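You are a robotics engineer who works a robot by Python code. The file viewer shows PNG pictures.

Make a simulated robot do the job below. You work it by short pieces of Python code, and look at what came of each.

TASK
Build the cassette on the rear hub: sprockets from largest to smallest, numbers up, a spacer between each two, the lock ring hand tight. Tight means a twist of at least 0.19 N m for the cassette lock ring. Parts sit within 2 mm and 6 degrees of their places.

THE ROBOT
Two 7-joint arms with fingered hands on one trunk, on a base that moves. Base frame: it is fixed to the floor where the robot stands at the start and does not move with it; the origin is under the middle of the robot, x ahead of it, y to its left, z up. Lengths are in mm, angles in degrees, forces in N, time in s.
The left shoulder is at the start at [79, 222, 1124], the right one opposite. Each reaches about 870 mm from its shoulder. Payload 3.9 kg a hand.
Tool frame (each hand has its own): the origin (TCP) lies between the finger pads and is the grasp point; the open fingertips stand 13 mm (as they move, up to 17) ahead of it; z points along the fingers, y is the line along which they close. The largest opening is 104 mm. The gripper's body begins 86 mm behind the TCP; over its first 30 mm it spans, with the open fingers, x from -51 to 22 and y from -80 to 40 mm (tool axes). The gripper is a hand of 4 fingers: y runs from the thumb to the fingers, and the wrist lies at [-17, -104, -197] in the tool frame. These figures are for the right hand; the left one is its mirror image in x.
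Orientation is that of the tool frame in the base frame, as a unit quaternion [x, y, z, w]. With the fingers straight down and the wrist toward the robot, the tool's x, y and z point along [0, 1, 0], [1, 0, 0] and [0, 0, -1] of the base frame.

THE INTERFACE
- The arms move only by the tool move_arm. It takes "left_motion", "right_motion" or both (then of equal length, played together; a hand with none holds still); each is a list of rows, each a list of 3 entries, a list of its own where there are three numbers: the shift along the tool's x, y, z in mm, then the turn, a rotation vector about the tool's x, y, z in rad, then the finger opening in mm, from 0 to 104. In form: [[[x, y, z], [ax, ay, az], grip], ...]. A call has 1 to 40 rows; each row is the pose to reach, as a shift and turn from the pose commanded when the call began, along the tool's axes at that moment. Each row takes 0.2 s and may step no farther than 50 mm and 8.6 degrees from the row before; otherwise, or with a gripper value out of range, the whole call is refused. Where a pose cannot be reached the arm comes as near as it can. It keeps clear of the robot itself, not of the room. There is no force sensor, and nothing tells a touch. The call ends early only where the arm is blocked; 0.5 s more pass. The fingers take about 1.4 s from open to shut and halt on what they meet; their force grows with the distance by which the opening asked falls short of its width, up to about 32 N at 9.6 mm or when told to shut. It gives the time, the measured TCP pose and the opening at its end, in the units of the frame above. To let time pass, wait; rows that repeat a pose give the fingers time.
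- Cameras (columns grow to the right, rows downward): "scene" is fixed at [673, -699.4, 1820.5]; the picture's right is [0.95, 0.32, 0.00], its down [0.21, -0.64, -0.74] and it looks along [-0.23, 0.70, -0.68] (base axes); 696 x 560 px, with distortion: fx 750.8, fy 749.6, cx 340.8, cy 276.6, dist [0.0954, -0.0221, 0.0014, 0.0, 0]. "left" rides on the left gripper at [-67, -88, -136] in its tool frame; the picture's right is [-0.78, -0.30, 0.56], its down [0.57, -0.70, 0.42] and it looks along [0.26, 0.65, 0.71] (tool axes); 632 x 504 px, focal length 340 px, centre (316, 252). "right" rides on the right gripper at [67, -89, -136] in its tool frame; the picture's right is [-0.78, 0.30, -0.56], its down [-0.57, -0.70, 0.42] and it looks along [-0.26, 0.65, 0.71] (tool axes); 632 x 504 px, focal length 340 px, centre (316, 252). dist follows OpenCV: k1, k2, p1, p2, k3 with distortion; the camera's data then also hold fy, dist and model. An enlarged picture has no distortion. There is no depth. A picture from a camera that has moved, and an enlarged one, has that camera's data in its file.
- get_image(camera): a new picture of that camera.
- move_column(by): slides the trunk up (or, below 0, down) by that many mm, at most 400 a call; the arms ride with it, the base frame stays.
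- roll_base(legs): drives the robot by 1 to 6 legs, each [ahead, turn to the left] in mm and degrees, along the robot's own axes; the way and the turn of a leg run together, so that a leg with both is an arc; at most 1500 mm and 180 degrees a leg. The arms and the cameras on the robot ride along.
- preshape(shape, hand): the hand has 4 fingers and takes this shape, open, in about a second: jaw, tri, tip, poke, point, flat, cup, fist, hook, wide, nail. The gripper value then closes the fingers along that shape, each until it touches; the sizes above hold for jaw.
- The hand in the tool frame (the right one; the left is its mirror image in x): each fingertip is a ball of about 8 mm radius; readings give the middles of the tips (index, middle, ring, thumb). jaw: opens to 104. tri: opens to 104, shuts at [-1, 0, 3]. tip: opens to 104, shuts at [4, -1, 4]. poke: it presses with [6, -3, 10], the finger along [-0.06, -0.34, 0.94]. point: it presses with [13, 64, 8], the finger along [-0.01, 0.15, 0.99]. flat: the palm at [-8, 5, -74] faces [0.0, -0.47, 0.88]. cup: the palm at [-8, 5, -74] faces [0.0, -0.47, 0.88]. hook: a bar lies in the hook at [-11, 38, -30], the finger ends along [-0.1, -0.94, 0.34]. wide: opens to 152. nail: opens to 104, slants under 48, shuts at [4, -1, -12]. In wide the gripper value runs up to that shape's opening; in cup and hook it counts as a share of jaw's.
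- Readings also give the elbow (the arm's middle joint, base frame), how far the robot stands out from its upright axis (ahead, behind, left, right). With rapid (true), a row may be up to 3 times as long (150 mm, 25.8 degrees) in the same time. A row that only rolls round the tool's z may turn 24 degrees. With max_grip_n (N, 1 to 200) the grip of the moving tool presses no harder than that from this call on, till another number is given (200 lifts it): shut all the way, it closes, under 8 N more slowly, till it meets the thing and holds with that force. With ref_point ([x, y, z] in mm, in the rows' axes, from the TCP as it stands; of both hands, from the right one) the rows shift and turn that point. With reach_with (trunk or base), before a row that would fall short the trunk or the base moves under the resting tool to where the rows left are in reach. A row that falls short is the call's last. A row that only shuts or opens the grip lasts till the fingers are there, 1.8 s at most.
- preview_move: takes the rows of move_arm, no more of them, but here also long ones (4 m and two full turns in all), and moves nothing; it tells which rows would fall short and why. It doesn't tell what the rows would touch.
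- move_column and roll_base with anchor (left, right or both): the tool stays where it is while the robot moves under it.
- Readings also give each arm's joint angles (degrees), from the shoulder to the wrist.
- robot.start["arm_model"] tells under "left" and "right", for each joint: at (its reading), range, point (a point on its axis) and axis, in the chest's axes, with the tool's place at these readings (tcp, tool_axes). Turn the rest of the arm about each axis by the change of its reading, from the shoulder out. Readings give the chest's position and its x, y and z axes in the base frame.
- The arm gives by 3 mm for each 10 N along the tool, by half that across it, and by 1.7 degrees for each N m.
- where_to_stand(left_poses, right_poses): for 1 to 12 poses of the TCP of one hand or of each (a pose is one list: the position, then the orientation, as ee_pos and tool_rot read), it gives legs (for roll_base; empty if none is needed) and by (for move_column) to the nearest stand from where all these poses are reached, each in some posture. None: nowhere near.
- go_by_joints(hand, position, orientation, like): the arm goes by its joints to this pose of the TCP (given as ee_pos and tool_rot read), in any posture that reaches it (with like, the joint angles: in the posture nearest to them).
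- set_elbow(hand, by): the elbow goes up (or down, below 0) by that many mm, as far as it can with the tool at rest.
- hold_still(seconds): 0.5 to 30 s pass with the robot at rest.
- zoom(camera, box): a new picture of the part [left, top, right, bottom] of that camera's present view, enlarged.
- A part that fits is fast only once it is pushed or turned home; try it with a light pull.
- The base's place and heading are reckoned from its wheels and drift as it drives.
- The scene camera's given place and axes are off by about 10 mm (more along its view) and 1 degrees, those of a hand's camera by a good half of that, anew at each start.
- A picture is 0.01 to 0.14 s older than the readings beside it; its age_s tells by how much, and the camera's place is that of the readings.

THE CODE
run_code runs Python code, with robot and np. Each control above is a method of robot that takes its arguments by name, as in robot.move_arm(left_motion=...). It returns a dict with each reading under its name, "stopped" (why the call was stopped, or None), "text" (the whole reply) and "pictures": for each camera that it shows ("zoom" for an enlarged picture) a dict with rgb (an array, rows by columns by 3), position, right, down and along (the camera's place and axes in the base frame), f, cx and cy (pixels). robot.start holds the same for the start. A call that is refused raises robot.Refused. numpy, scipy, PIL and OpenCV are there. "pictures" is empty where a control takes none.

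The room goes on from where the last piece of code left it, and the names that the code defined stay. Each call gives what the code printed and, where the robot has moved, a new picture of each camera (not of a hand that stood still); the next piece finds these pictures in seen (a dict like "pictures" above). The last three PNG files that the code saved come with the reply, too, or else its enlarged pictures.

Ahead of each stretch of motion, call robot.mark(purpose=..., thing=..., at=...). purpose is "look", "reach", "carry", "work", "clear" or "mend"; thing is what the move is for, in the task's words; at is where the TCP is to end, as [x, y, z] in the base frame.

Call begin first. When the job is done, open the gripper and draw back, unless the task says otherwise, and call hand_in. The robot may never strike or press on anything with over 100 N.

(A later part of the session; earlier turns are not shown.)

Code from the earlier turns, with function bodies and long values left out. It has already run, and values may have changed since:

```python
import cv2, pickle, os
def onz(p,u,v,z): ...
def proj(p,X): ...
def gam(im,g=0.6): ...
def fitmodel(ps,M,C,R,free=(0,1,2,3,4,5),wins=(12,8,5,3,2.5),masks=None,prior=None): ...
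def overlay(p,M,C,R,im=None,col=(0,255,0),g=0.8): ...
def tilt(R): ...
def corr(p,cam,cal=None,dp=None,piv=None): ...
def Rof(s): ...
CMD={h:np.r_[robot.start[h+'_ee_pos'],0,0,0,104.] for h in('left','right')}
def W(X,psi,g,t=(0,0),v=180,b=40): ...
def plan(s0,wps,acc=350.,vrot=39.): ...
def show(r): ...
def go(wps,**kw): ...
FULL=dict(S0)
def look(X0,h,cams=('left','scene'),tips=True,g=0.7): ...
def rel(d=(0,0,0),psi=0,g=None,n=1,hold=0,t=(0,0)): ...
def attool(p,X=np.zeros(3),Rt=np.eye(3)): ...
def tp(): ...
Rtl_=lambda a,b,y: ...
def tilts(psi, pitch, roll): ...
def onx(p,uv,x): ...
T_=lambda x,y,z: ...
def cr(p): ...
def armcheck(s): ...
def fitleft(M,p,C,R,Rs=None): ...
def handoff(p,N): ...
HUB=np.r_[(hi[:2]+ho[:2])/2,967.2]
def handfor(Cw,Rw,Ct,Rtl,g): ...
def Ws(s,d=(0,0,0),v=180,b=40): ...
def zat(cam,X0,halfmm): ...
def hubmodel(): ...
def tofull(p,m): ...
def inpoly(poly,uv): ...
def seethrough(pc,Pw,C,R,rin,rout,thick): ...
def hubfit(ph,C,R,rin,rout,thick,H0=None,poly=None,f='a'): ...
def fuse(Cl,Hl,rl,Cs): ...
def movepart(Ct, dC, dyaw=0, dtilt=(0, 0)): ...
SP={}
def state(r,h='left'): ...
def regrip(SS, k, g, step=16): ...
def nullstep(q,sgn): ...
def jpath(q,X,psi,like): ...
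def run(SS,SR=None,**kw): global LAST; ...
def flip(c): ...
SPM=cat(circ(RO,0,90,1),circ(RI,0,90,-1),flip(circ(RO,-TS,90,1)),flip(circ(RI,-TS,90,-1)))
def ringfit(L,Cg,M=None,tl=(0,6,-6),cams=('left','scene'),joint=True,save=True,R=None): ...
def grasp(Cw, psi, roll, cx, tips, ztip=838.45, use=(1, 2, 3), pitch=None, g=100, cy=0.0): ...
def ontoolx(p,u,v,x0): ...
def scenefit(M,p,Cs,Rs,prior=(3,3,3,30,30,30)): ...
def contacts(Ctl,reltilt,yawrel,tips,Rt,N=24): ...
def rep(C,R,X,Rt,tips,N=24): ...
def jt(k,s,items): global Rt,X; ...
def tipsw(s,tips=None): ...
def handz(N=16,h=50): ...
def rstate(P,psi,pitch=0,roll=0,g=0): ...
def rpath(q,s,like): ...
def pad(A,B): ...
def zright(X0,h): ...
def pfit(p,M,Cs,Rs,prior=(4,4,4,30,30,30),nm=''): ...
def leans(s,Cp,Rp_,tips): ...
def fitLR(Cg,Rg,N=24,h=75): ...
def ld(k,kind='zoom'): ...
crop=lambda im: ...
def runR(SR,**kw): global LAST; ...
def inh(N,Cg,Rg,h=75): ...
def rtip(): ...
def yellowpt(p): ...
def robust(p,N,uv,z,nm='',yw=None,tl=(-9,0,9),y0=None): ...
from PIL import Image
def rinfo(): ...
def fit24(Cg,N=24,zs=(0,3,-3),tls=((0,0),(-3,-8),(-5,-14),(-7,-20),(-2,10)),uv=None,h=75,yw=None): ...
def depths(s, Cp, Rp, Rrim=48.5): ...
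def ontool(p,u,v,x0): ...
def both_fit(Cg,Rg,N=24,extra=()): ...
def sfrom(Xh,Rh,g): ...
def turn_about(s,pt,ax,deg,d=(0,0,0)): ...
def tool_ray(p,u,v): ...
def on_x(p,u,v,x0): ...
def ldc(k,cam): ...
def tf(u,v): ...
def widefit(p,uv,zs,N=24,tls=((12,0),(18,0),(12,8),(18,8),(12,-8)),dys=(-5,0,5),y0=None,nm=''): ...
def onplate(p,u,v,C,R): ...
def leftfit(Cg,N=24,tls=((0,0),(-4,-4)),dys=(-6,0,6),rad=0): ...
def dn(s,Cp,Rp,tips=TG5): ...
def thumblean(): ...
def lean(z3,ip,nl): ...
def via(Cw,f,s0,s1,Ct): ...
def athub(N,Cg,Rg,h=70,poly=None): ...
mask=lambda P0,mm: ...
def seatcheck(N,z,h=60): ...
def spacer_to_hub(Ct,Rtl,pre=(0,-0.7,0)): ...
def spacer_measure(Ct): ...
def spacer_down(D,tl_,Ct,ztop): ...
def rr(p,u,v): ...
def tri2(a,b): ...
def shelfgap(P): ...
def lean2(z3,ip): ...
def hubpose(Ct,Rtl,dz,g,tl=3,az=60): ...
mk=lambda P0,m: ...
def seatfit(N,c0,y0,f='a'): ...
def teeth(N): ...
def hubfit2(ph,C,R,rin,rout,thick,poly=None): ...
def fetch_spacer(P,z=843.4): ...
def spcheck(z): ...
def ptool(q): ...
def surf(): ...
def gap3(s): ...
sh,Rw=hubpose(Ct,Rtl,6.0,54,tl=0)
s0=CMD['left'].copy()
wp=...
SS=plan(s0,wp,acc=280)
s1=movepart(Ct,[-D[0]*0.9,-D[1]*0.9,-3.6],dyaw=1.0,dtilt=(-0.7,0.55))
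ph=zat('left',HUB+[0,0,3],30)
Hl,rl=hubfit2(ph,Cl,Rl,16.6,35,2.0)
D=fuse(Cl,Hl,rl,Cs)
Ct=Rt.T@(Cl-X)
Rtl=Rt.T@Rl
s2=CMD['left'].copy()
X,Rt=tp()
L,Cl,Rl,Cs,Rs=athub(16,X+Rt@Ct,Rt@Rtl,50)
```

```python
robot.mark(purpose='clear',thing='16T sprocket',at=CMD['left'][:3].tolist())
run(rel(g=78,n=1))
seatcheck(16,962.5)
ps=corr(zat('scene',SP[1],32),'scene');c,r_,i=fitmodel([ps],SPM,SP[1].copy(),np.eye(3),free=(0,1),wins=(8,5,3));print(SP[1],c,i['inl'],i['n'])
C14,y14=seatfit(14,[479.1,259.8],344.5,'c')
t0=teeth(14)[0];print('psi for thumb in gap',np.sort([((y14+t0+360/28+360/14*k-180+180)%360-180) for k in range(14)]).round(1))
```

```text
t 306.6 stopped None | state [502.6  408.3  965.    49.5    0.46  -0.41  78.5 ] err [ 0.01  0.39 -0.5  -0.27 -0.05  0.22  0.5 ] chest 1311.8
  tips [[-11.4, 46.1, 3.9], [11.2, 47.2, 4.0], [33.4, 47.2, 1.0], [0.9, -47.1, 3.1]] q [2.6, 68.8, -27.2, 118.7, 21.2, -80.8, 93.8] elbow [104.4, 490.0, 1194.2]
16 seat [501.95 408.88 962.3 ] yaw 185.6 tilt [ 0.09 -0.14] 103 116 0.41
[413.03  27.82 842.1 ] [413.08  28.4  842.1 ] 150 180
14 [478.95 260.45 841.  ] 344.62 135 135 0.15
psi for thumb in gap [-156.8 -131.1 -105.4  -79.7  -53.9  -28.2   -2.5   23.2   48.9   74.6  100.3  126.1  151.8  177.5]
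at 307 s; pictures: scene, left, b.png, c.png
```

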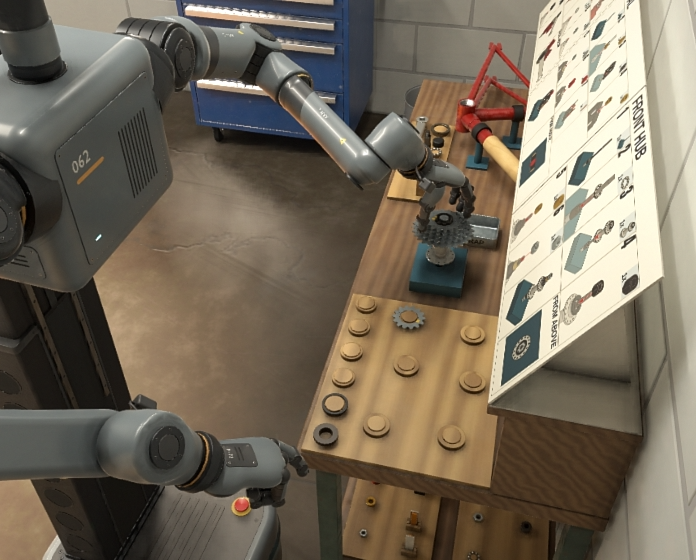

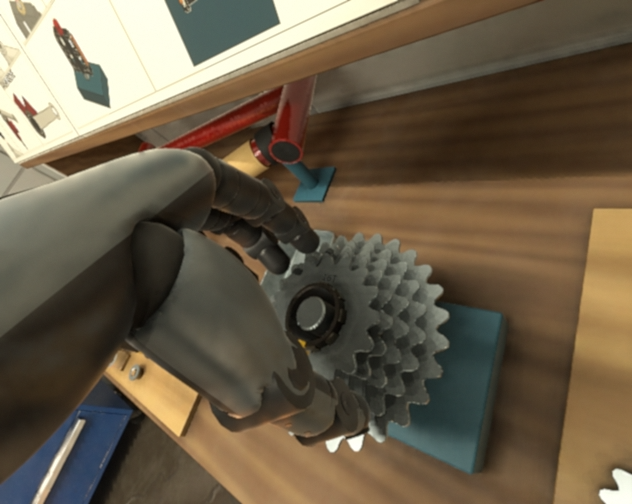

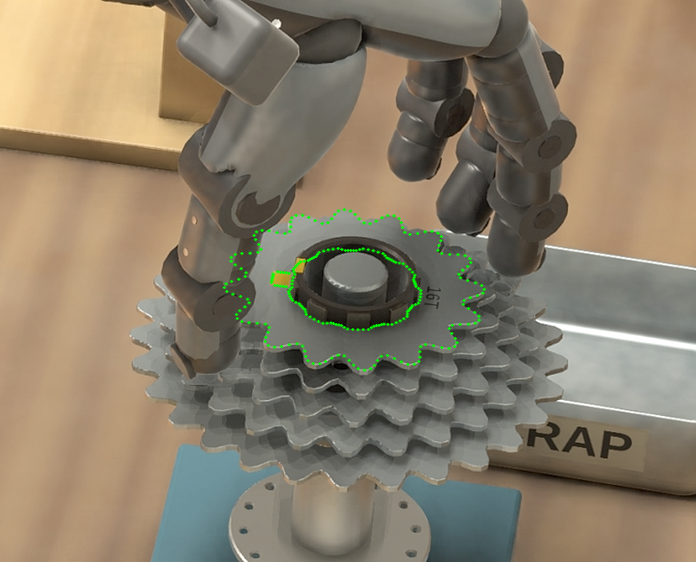

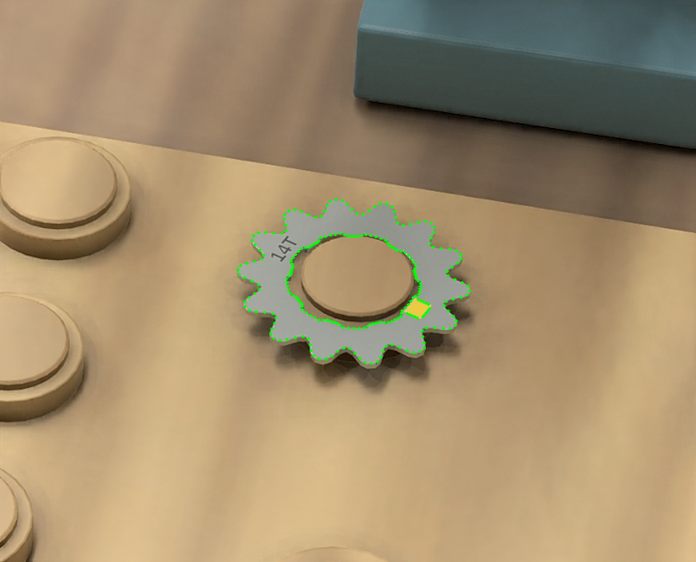

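```python
def fetch_spacer(P,z=843.4,pitch=0):
    s0=CMD['left'].copy();g0=s0[6]
    sg=np.r_[P[0],P[1]-0.9,z,0,tilts(0,pitch,0),56]
    sa=s0.copy();sa[2]=max(s0[2]+30,997)
    wp=[Ws(sa,v=120,b=15),W([465,325,992],s0[3]*0.62,g0,v=200,b=40),Ws(sg,(4,18,62),v=200,b=35),Ws(sg,(0,0,18),v=130,b=10),Ws(sg,v=60)]
    SS=plan(s0,wp);SS[:,6]=g0;SS=regrip(SS,5,56);SS=np.r_[SS,SS[-1:]]
    robot.mark(purpose='reach',thing='spacer',at=sg[:3].tolist())
    run(SS)
    run(rel(g=31,n=1),max_grip_n=4)
    robot.mark(purpose='carry',thing='spacer',at=HUB.tolist())
    go([Ws(CMD['left'],(0,0,12),v=40)])
    X,Rt=tp();Cg=X+Rt@np.array([0.9,0.2,2.0])
    L=look(Cg,32,('left','scene'),tips=False);return ringfit(L,Cg)
out=fetch_spacer(np.array([413.05,28.1,842.1]),844.6,1.3)
```

```text
t 310.2 stopped None | state [412.1   27.4  845.1   -0.     0.16  -1.3   56.  ] err [-0.95  0.2   0.5  -0.    0.16  0.    0.  ] chest 1312.3
  tips [[-10.0, 36.8, 4.2], [11.4, 36.5, 4.1], [33.2, 36.4, 0.3], [0.0, -36.2, 3.3]] q [16.2, 34.5, -73.1, 111.6, -13.6, -75.7, 83.8] elbow [164.7, 358.2, 1073.7]
t 311.5 stopped None | state [412.2   27.4  845.5   -0.     0.16  -1.3   38.7 ] err [-0.85  0.2   0.9  -0.    0.16  0.    7.7 ] chest 1312.3
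  tips [[-8.7, 26.5, 3.9], [10.9, 28.0, 4.0], [31.3, 21.9, 1.3], [0.4, -27.0, 3.6]] q [16.2, 34.5, -73.0, 111.7, -13.5, -75.7, 83.8] elbow [164.7, 358.2, 1073.7]
t 312.4 stopped None | state [413.8   26.6  855.9   -0.     0.16  -1.3   37.4 ] err [ 0.75 -0.6  -0.7  -0.    0.16  0.    6.4 ] chest 1311.8
  tips [[-8.7, 26.5, 3.9], [11.7, 27.7, 3.3], [30.7, 20.8, 1.8], [0.4, -27.0, 3.6]] q [17.1, 35.3, -72.9, 113.8, -12.4, -77.3, 83.4] elbow [168.8, 361.4, 1074.7]
left [414.73  28.23 851.78] tilt [-0.04 -2.61] 111 123 0.35 in tool [1.01 1.57 4.86]
scene [412.15  34.38 845.57] tilt [ 0.63 -2.97] 157 168 0.22 in tool [ 7.15 -1.15 11.03]
left+scene [414.65  28.45 853.45] tilt [ 4.09 -0.56] 180 259 0.85 in tool [1.24 1.53 3.19]
  depth/r [(1.7, 26.8), (2.3, 28.1), (3.0, 35.1), (-3.1, 28.4)]
at 312 s; pictures: scene, left, a.png, b.png
```

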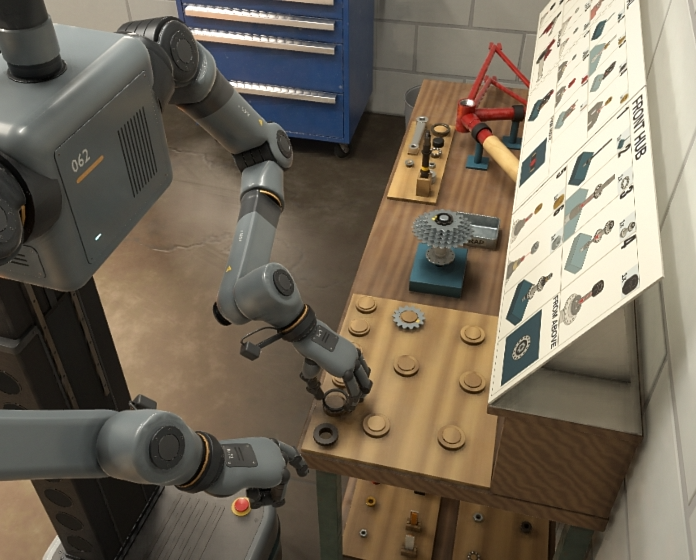

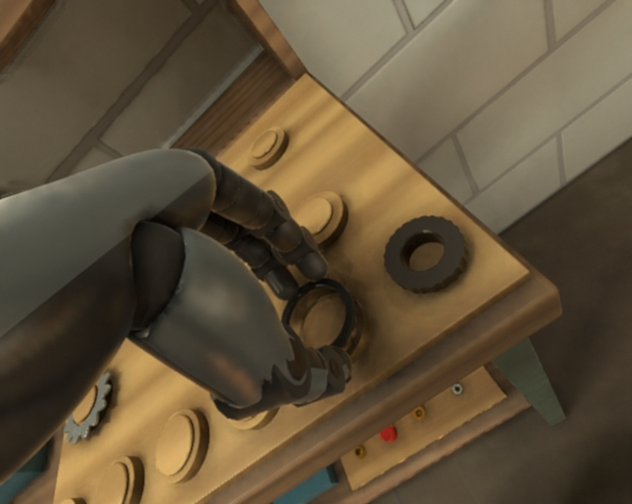

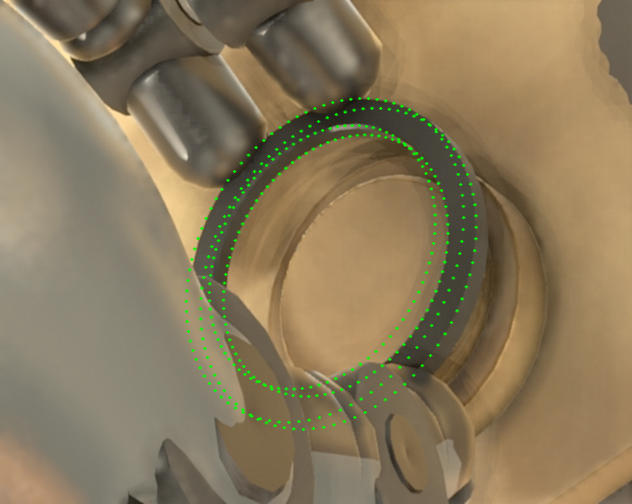

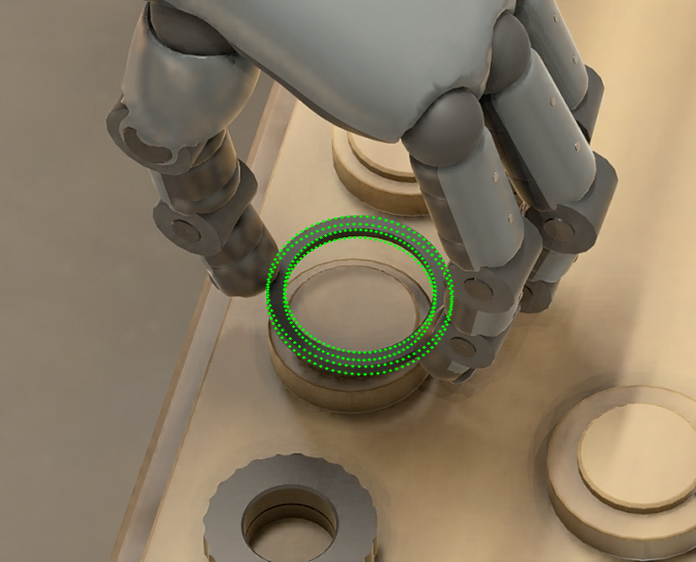

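```python
X,Rt=tp();c0,r0=out['left']
def leftring(c0,r0):
    a=zat('left',c0,32);pl=corr(attool(a,X,Rt),'left')
    c,r_,i=fitmodel([pl],SPM,c0.copy(),r0,free=(0,1,2,3,4),wins=(14,9,6,4,3));print(Rt.T@(c-X),tilt(r_),i['inl'],i['n'],i['med']);return c,r_,a
c1,r1,a1=leftring(c0,r0)
LAST=robot.hold_still(seconds=0.7);show(LAST)
c2,r2,a2=leftring(c1,r1)
```

```text
[1.11 1.76 5.15] [-0.11 -2.7 ] 102 110 0.35
t 313.1 stopped None | state [414.    26.1  856.3   -0.     0.16  -1.3   37.4 ] err [ 0.95 -1.1  -0.3  -0.    0.16  0.    6.4 ] chest 1311.8
  tips [[-8.7, 26.5, 3.9], [11.7, 27.7, 3.3], [30.7, 20.8, 1.8], [0.4, -27.0, 3.6]] q [17.1, 35.2, -72.9, 113.8, -12.4, -77.3, 83.4] elbow [168.8, 361.4, 1074.7]
[0.91 1.36 4.55] [ 0.08 -2.42] 101 111 0.33
at 313 s; pictures: scene, 1012_zoom.png, 1014_zoom.png
```

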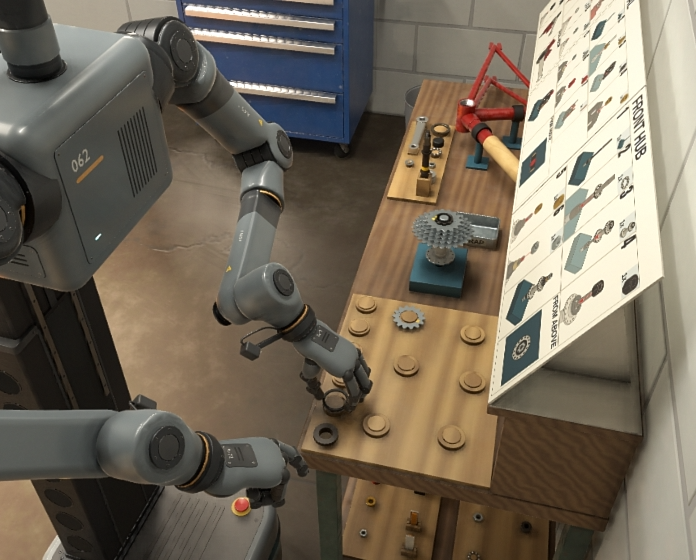

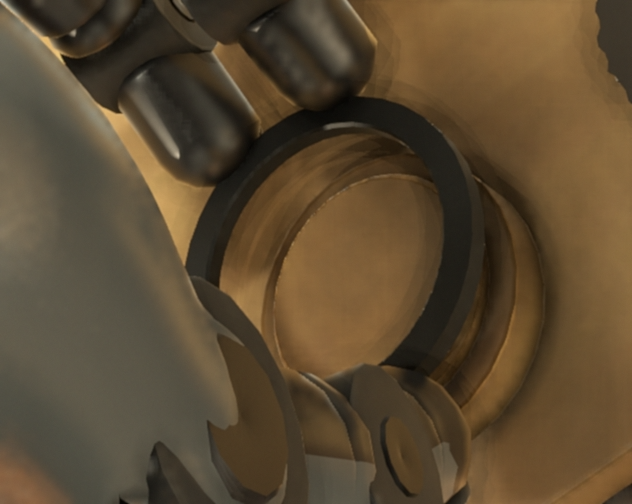

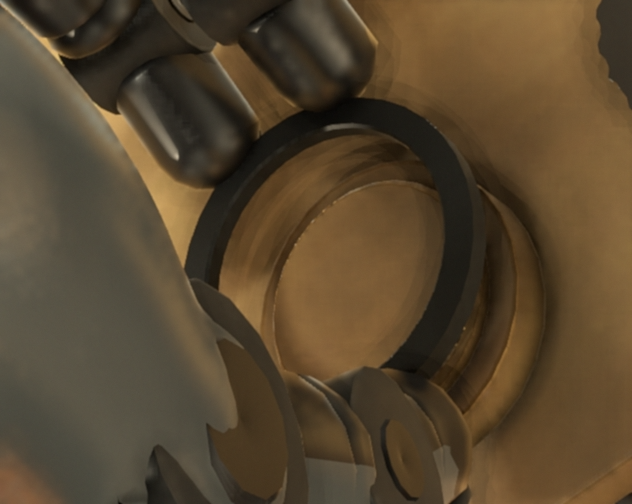

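```python
Ct=np.array([0.6,0.6,3.6]);Rtl=Rt.T@Rtl_(0.2,-2.7,0)
D,out,L=spacer_to_hub(Ct,Rtl,pre=(0.5,-0.8,-0.8))
```

```text
t 316.7 stopped None | state [501.3  408.1  977.6    0.24  -2.51  -1.38  30.4 ] err [-0.46  0.46  0.09  0.21  0.03  0.11 -0.6 ] chest 1312.2
  tips [[-8.7, 23.3, 4.0], [10.9, 22.7, 4.5], [30.6, 23.1, 1.2], [0.3, -24.3, 3.1]] q [4.0, 99.9, -40.4, 118.7, 38.2, -23.6, 65.0] elbow [99.6, 511.3, 1343.6]
left [504.43 410.23 968.86] tilt [ 0.62 -3.26] 53 70 0.65 in tool [2.96 2.47 8.59]
scene [494.83 460.33 929.73] tilt [ 2.45 -0.49] 80 108 0.53 in tool [54.76 -7.82 45.24]
left+scene [503.66 410.19 969.53] tilt [-0.82 -1.01] 105 167 1.09 in tool [2.89 1.72 7.9 ]
  depth/r [(4.8, 24.3), (3.1, 22.5), (5.2, 35.3), (4.7, 26.2)]
hub seen [502.1  407.63 967.2 ] 71 76 0.19
offset: left only [2.33 2.59 1.66] fused [1.78 2.24 2.53] [0.68 1.2  1.41]
D [1.23 1.72 1.97]
at 317 s; pictures: scene, left, a.png, b.png, c.png
```

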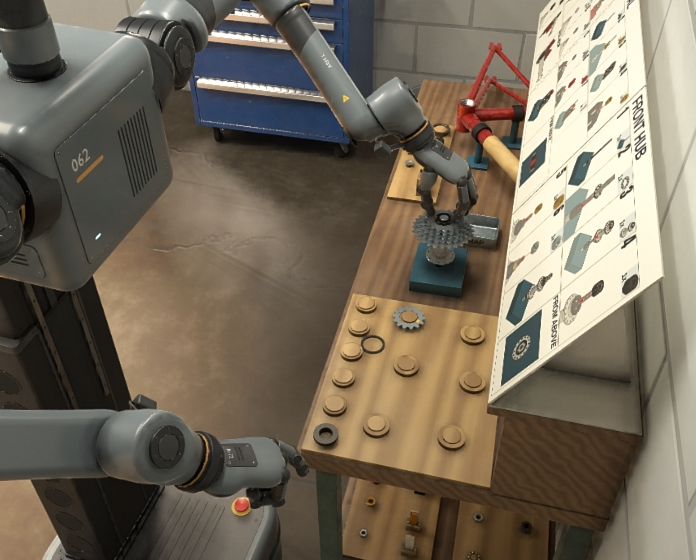

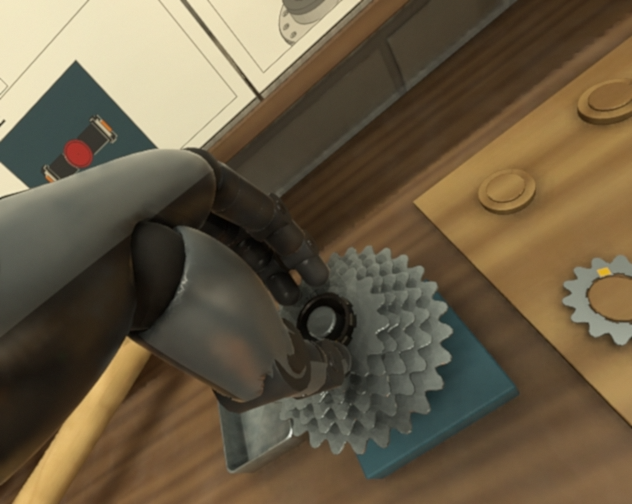

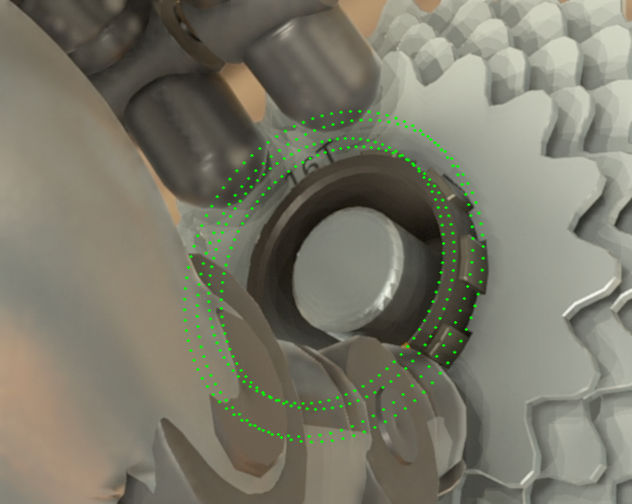

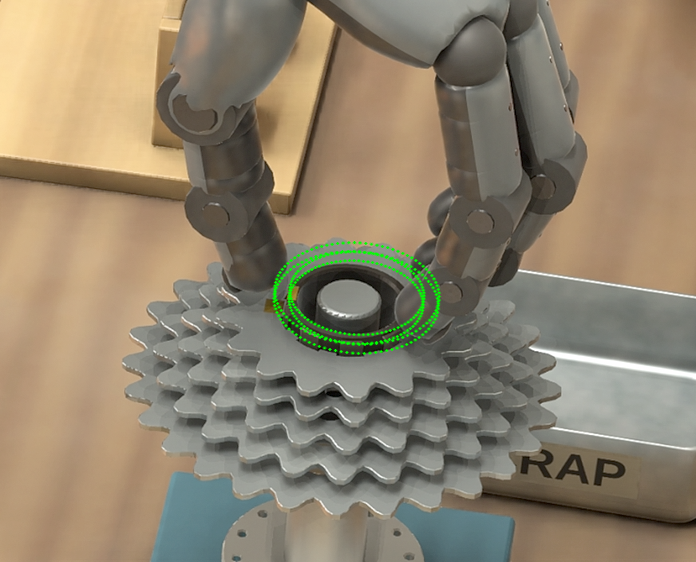

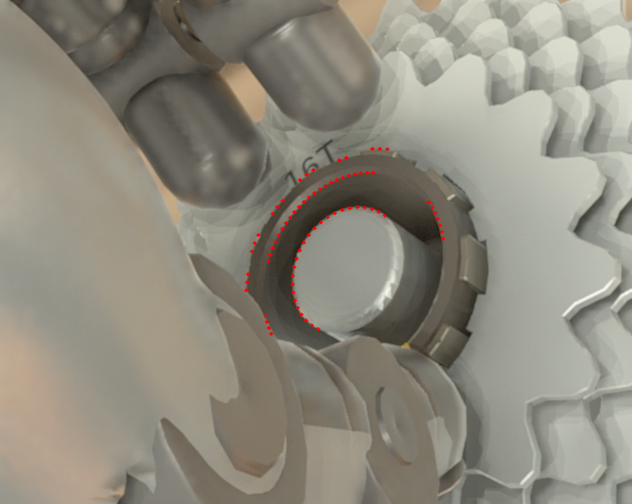

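```python
pc=corr(FULL['scene'],'scene');g=onz(pc,372,345,833);print(g)
a=zat('scene',g,50);ps=corr(a,'scene');best=None
for dx in(-3,0,3):
  for dy in(-3,0,3):
    c,r_,i=fitmodel([ps],SPM,np.r_[g[0]+dx,g[1]+dy,833.8],np.eye(3),free=(0,1,3,4),wins=(14,9,6,4,3))
    if best is None or i['inl']>best[2]['inl']: best=(c,r_,i)
c,r_,i=best;print(c,tilt(r_),i['inl'],i['n'],i['med']);Cd=c
Image.fromarray(overlay(ps,SPM,c,r_,g=0.7)).save('a.png');Image.fromarray(gam(a['rgb'],0.7)).save('b.png');print(SP)
```

```text
[432.44 179.53 833.  ]
[433.01 182.19 833.8 ] [ 0.09 -0.3 ] 177 188 0.13
{1: array([413.03,  27.82, 842.1 ]), 2: array([408.21,  88.75, 842.1 ]), 3: array([403.36, 149.66, 842.1 ]), 4: array([398.52, 210.56, 842.1 ]), 5: array([393.71, 271.4 , 842.1 ])}
at 317 s; pictures: a.png, b.png
```

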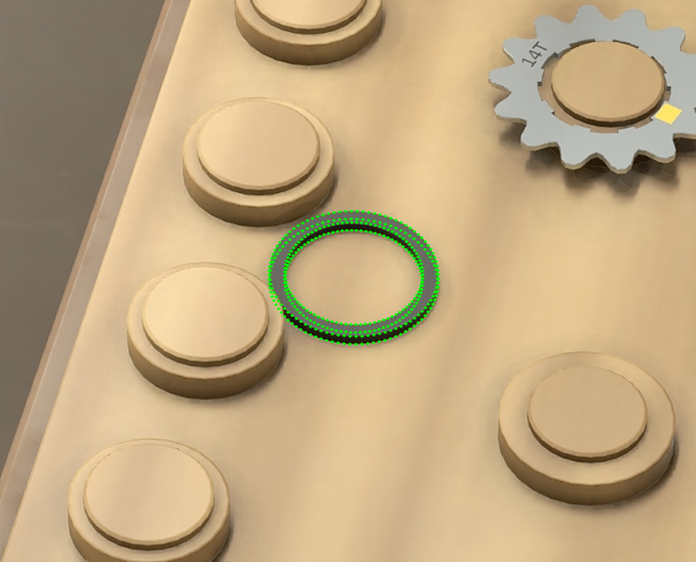

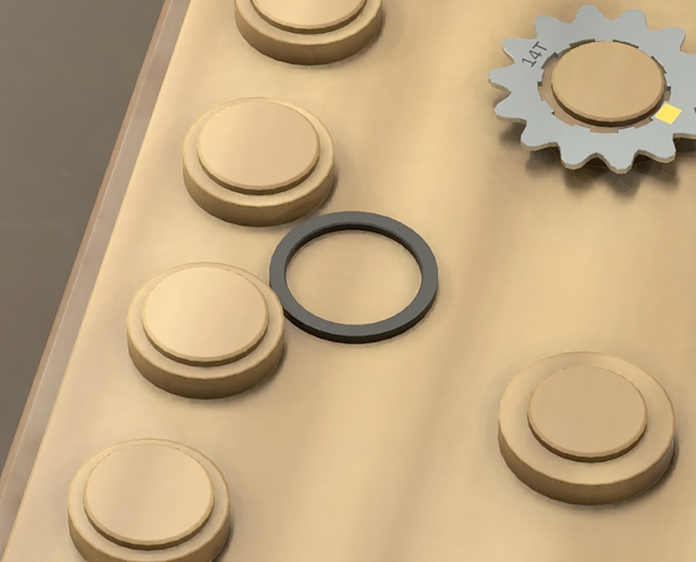

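```python
s0=CMD['left'].copy();sa=s0.copy();sa[2]=996
sv=np.r_[Cd[0],Cd[1]+4,880,8,0,0,31]
robot.mark(purpose='mend',thing='spacer',at=sv[:3].tolist())
go([Ws(sa,v=110,b=12),W([470,320,990],4,31,v=200,b=40),Ws(sv,v=180)])
LAST=robot.preshape(shape='nail',hand='left');CMD['left'][6]=104;show(LAST);print(LAST['text'])
g=rel((0,0,-18),n=4);g[:,6]=[90,76,62,50];run(np.r_[g,g[-1:]])
L=look(CMD['left'][:3]+[0,0,-10],60,('left','scene'))
```

```text
t 319.3 stopped None | state [432.5  185.8  880.7    7.95   0.17  -0.15  30.4 ] err [-0.51 -0.39  0.7  -0.05  0.17 -0.15 -0.6 ] chest 1312.4
  tips [[-8.7, 23.3, 4.0], [10.9, 22.7, 4.5], [30.6, 23.1, 1.2], [0.3, -24.3, 3.1]] q [7.8, 59.5, -58.4, 125.3, -3.2, -67.5, 84.2] elbow [119.7, 455.5, 1148.0]
t 320.2 stopped None | state [432.6  185.5  880.6    7.95   0.09  -0.08  94.6 ] err [-0.41 -0.69  0.6  -0.05  0.09 -0.08 -9.4 ] chest 1312.4
  tips [[-11.6, 56.6, 4.0], [11.0, -2.9, -42.9], [30.2, -6.9, -48.7], [0.0, -58.1, 2.0]] q [7.8, 59.4, -58.4, 125.2, -3.1, -67.5, 84.1] elbow [117.2, 458.2, 1147.7]
time_s: 320.2
left_ee_pos: [432.6, 185.5, 880.6]
left_tool_rot: [0.656, 0.754, 0.001, 0.0]
left_grip_width: 94.6
left_shape: nail
left_fingertips: [[-11.6, 56.6, 4.0], [11.0, -2.9, -42.9], [30.2, -6.9, -48.7], [0.0, -58.1, 2.0]]
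left_joint angles: [7.8, 59.4, -58.4, 125.2, -3.1, -67.5, 84.1]
left_elbow: [117.2, 458.2, 1147.7]
right_ee_pos: [404.8, -241.2, 975.2]
right_tool_rot: [0.422, 0.906, 0.016, 0.01]
right_grip_width: 96.2
right_shape: point
right_fingertips: [[13.0, 61.8, 0.3], [-11.7, -7.5, -55.5], [-29.5, -9.2, -61.2], [18.4, 29.9, -26.7]]
right_joint angles: [30.2, 104.3, -75.1, 139.1, 24.6, -15.0, 48.3]
right_elbow: [109.9, -506.7, 1367.6]
trunk travel left (down, up): [-765.0, 175.0]
robot x, y, heading: [0.1, 0.3, -0.1]
stands out: [499.0, 235.0, 530.0, 581.0]
chest position: [-0.0, 0.5, 1312.4]
chest axes: [[1.0, 0.0, -0.0001], [0.0, 1.0, 0.0001], [0.0001, -0.0001, 1.0]]
t 321.8 stopped None | state [433.5  185.8  860.2    7.95   0.09  -0.08  53.8 ] err [ 0.49 -0.39 -1.8  -0.05  0.09 -0.08  3.8 ] chest 1312.4
  tips [[-9.8, 30.9, -7.3], [10.4, -3.4, -47.8], [30.1, -6.9, -55.9], [-0.6, -33.9, -8.1]] q [7.3, 57.7, -59.2, 121.9, -5.0, -65.5, 84.7] elbow [115.8, 453.5, 1140.9]
at 322 s; pictures: scene, left, a.png, b.png
```

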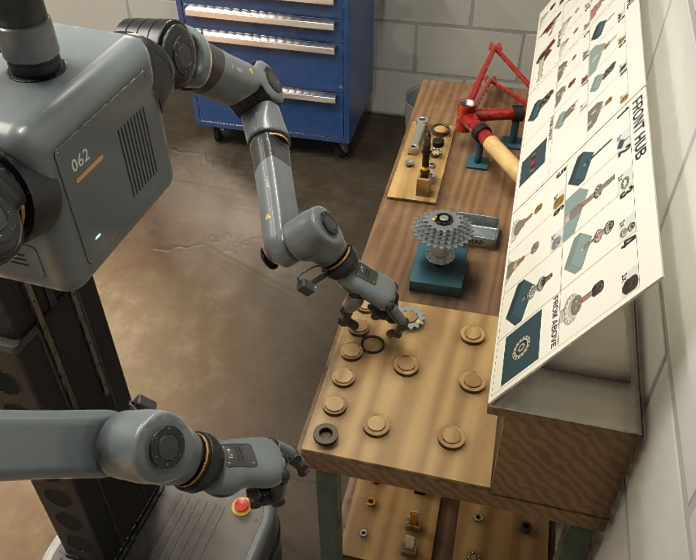

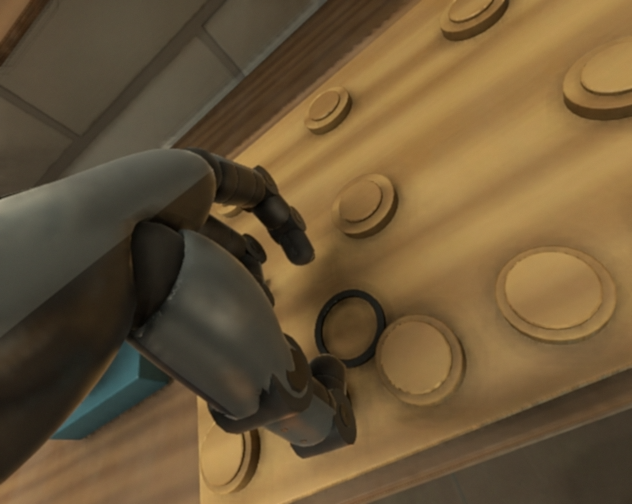

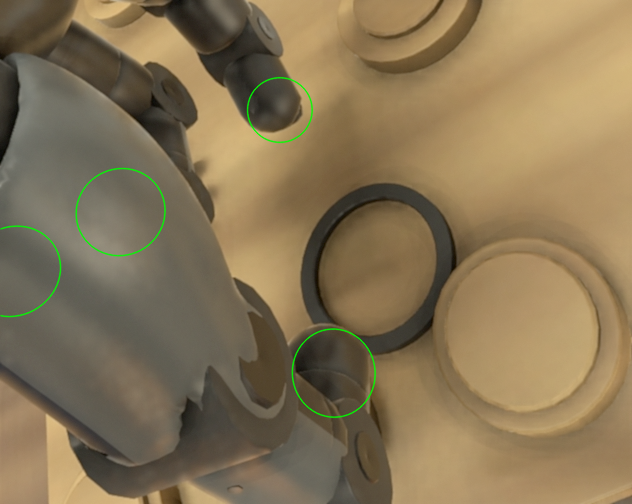

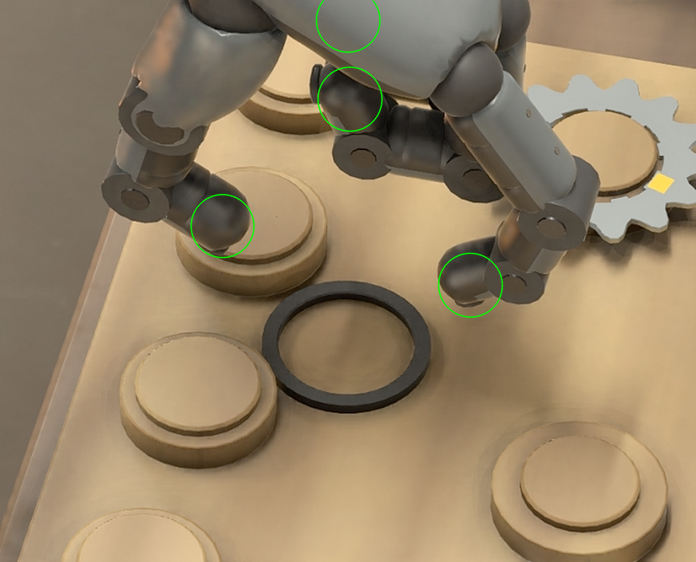

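```python
r=robot.get_image(camera='scene');print({k:r[k] for k in r if k.startswith('left_')})
X,Rt=tp()
for k,f in((0,'a'),(3,'b')):
    T=X+Rt@np.array(r['left_fingertips'][k]) if 'left_fingertips' in r else X+Rt@np.array(LAST['left_fingertips'][k])
    p=zat('scene',T,20);pc=corr(p,'scene');u=proj(pc,T)[0].astype(int);im=gam(p['rgb'],0.6)
    for d in([8,0,0],[-8,0,0],[0,0,-8],[0,0,0]):
        v=proj(pc,T+np.array(d))[0];cv2.circle(im,(int(round(v[0])),int(round(v[1]))),1,(0,255,0),-1)
    Image.fromarray(cv2.resize(im[u[1]-90:u[1]+70,u[0]-110:u[0]+110],None,fx=4,fy=4,interpolation=cv2.INTER_CUBIC)).save(f+'.png')
```

```text
{}
at 322 s; pictures: a.png, b.png
```

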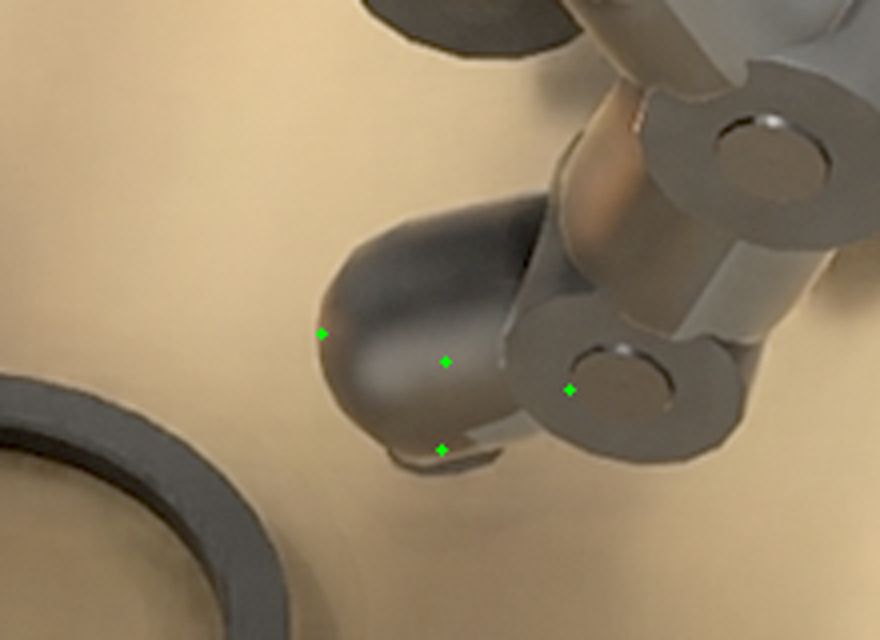

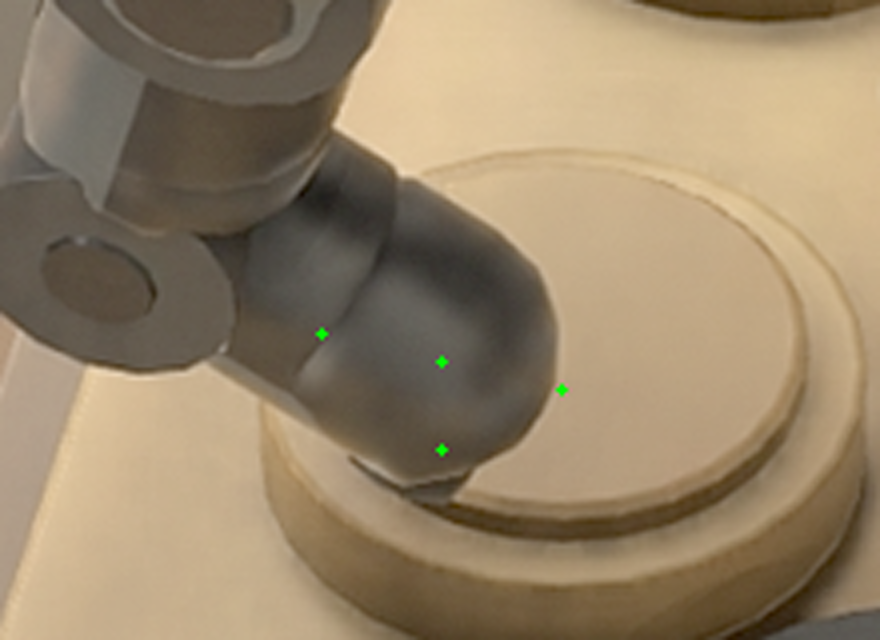

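```python
mid=np.array([-4.9,-0.7,0])
s=np.r_[0,0,837.5,10,0,0,45];s[:2]=Cd[:2]-(Rof(s)@mid)[:2];print(s)
robot.mark(purpose='mend',thing='spacer',at=(s[:3]-[0,0,7]).tolist())
SS=plan(CMD['left'],[Ws(s,(0,0,10),v=50,b=5),Ws(s,v=35)]);SS[:,6]=45;run(np.r_[SS,SS[-1:]])
print(tipsw(CMD['left']))
L=look(Cd+[0,0,4],50,('left','scene'))
X,Rt=tp();pl=corr(attool(L['left'],X,Rt),'left')
c,r_,i=fitmodel([pl],SPM,Cd.copy(),np.eye(3),free=(0,1),wins=(20,14,9,6,4,3));print('hand offset',Cd-c,i['inl'],i['n'],i['med'])
```

```text
[432.85 187.13 837.5   10.     0.     0.    45.  ]
t 323.1 stopped None | state [433.2  187.9  838.8    9.98   0.     0.    44.8 ] err [ 0.35  0.77  1.3  -0.02  0.    0.   -0.2 ] chest 1312.0
  tips [[-9.3, 29.6, -11.9], [10.5, -2.7, -46.2], [30.1, -7.1, -54.0], [-1.2, -30.7, -12.7]] q [7.2, 55.3, -60.9, 117.5, -7.4, -64.4, 87.5] elbow [117.3, 445.0, 1128.7]
[[463.62 183.12 849.4 ]
 [428.37 197.01 883.7 ]
 [420.63 215.54 891.5 ]
 [402.83 180.62 850.2 ]]
hand offset [-0.99  0.73  0.  ] 151 160 0.27
at 323 s; pictures: scene, left, a.png, b.png
```

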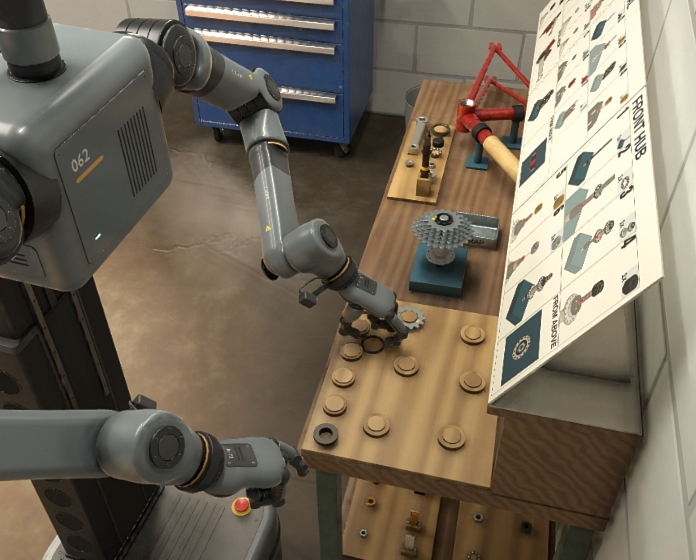

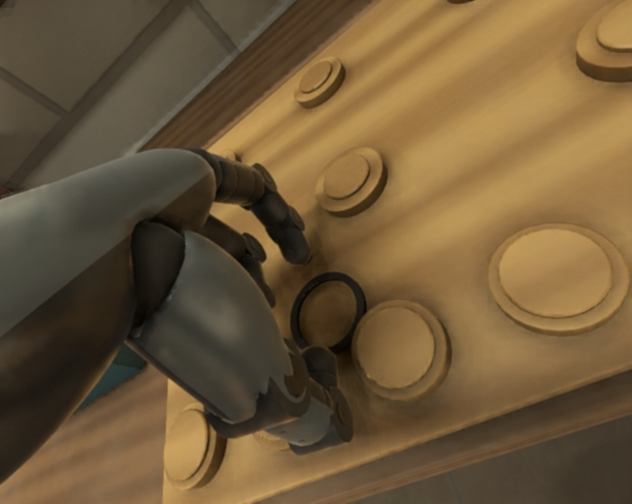

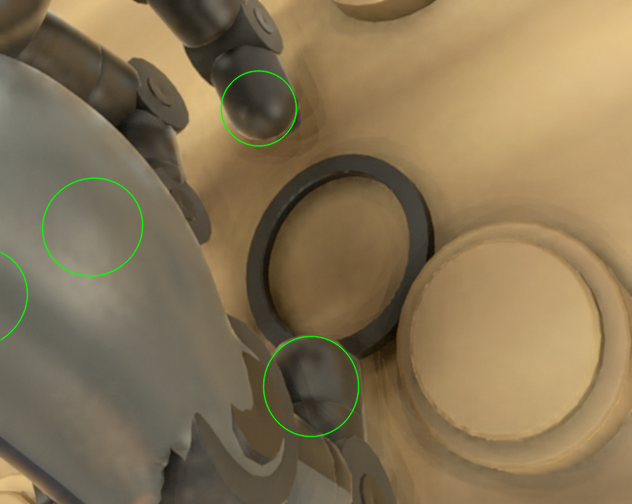

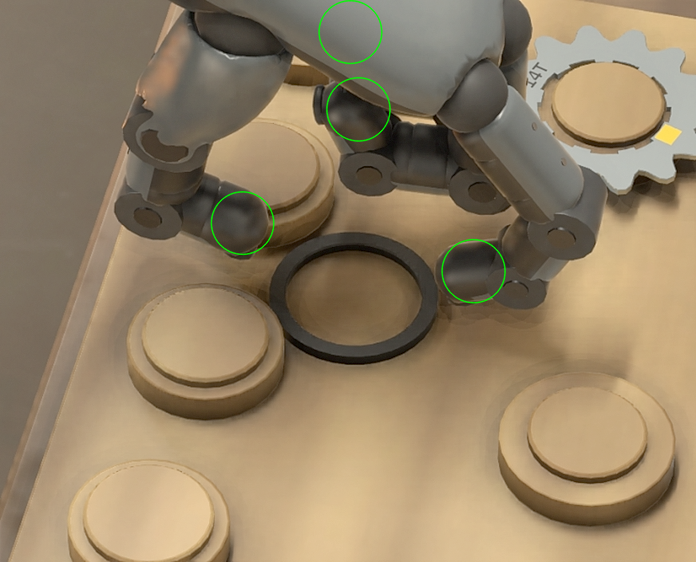

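```python
s=CMD['left'].copy();s[:3]+=[0.6,-0.3,-11.8]
go([Ws(s,v=22)]);print(tipsw(CMD['left']))
L=look(Cd+[0,0,4],50,('left','scene'),tips=False)
X,Rt=tp();pl=corr(attool(L['left'],X,Rt),'left')
c,r_,i=fitmodel([pl],SPM,Cd.copy(),np.eye(3),free=(0,1,2),wins=(20,14,9,6,4,3));print('hand offset',Cd-c,i['inl'],i['n'],i['med'])
```

```text
t 324.1 stopped None | state [434.9  187.1  825.8    9.98   0.09  -0.07  44.8 ] err [ 1.45  0.27  0.1  -0.02  0.09 -0.07 -0.2 ] chest 1312.0
  tips [[-9.3, 29.6, -11.9], [10.5, -2.7, -46.2], [30.1, -7.1, -54.0], [-1.2, -30.7, -12.7]] q [7.0, 54.1, -61.3, 115.1, -8.5, -63.0, 87.9] elbow [118.0, 442.8, 1127.3]
[[464.22 182.82 837.6 ]
 [428.97 196.71 871.9 ]
 [421.23 215.24 879.7 ]
 [403.43 180.32 838.4 ]]
hand offset [-0.76  1.23 -0.29] 138 154 0.33
at 324 s; pictures: scene, left, a.png, b.png
```

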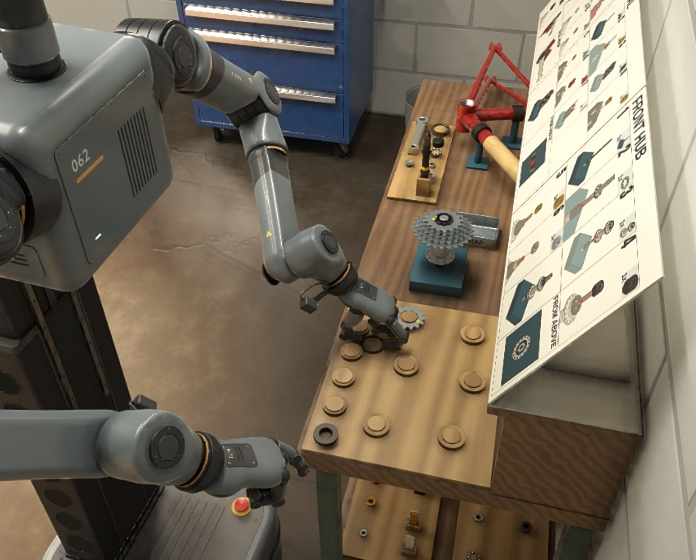

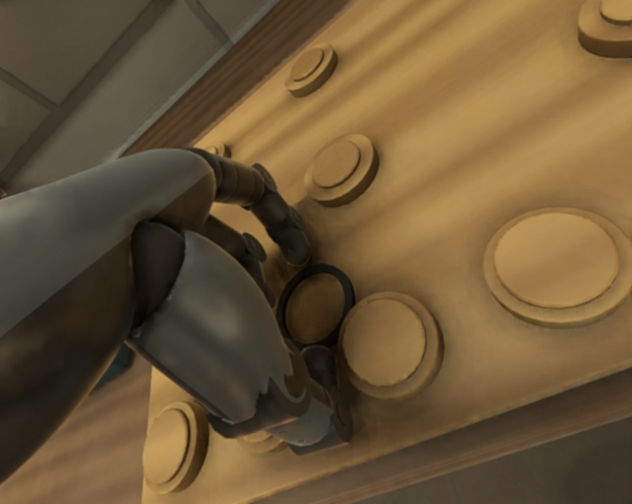

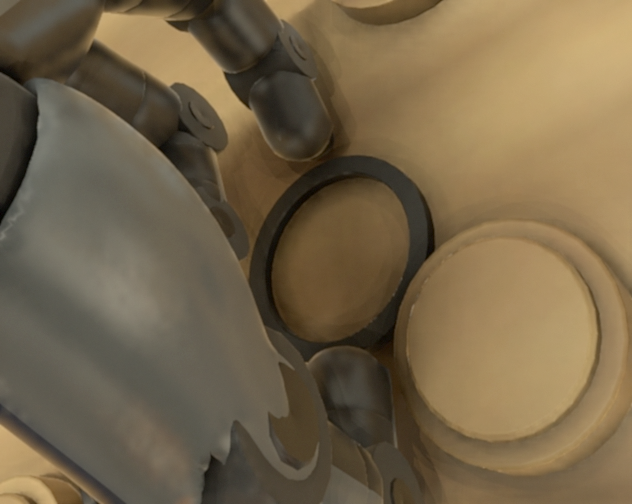

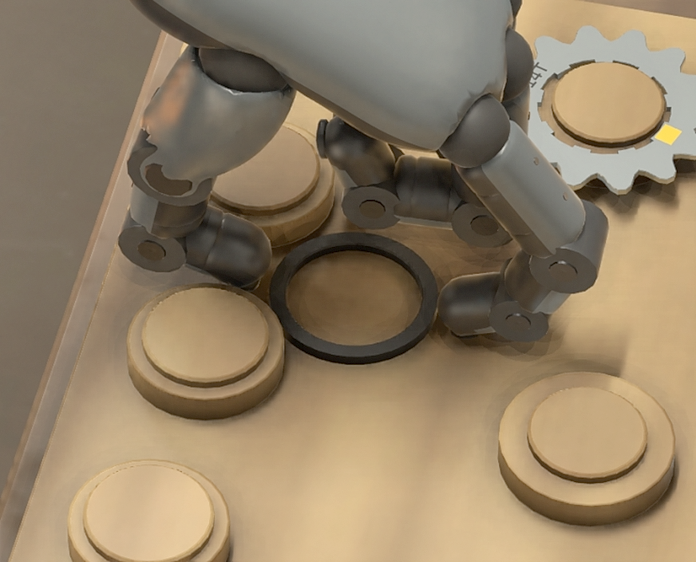

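```python
run(rel((0.3,-0.8,-1.4),n=1,hold=1))
run(rel(g=0,n=1),max_grip_n=5)
L=look(Cd+[0,0,4],50,('left','scene'),tips=False)
Image.fromarray(gam(L['scene']['rgb'],0.6)).save('c.png')
run(rel((0,0,14),n=2,hold=1))
L=look(Cd+[0,0,14],40,('left','scene'),tips=False)
```

```text
t 324.6 stopped None | state [433.4  185.6  824.3   10.07   0.01  -0.16  44.9 ] err [-0.35 -0.43 -0.    0.07  0.01 -0.16 -0.1 ] chest 1312.0
  tips [[-9.3, 29.6, -11.9], [10.5, -2.7, -46.2], [30.1, -7.1, -54.0], [-1.2, -30.7, -12.7]] q [7.1, 53.9, -61.3, 114.9, -8.6, -63.0, 87.9] elbow [113.3, 440.3, 1121.6]
t 325.3 stopped None | state [433.3  185.5  824.1    9.98   0.     0.    39.6 ] err [-0.45 -0.53 -0.2  -0.02  0.    0.   39.6 ] chest 1312.0
  tips [[-10.1, 24.4, -12.4], [10.5, -2.7, -46.2], [30.1, -7.1, -54.0], [0.0, -27.5, -12.7]] q [7.1, 53.9, -61.3, 114.9, -8.6, -63.0, 87.9] elbow [113.3, 440.3, 1121.6]
t 326.4 stopped None | state [433.7  185.   838.6   10.07   0.09  -0.07  37.  ] err [-0.05 -1.03  0.3   0.07  0.09 -0.07 37.  ] chest 1312.0
  tips [[-9.7, 26.3, -11.4], [10.9, -3.4, -51.8], [30.5, -5.9, -60.8], [-1.2, -28.4, -12.8]] q [7.0, 54.9, -60.5, 117.5, -7.4, -64.6, 87.1] elbow [117.3, 445.0, 1130.7]
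at 326 s; pictures: scene, left, c.png, a.png, b.png
```

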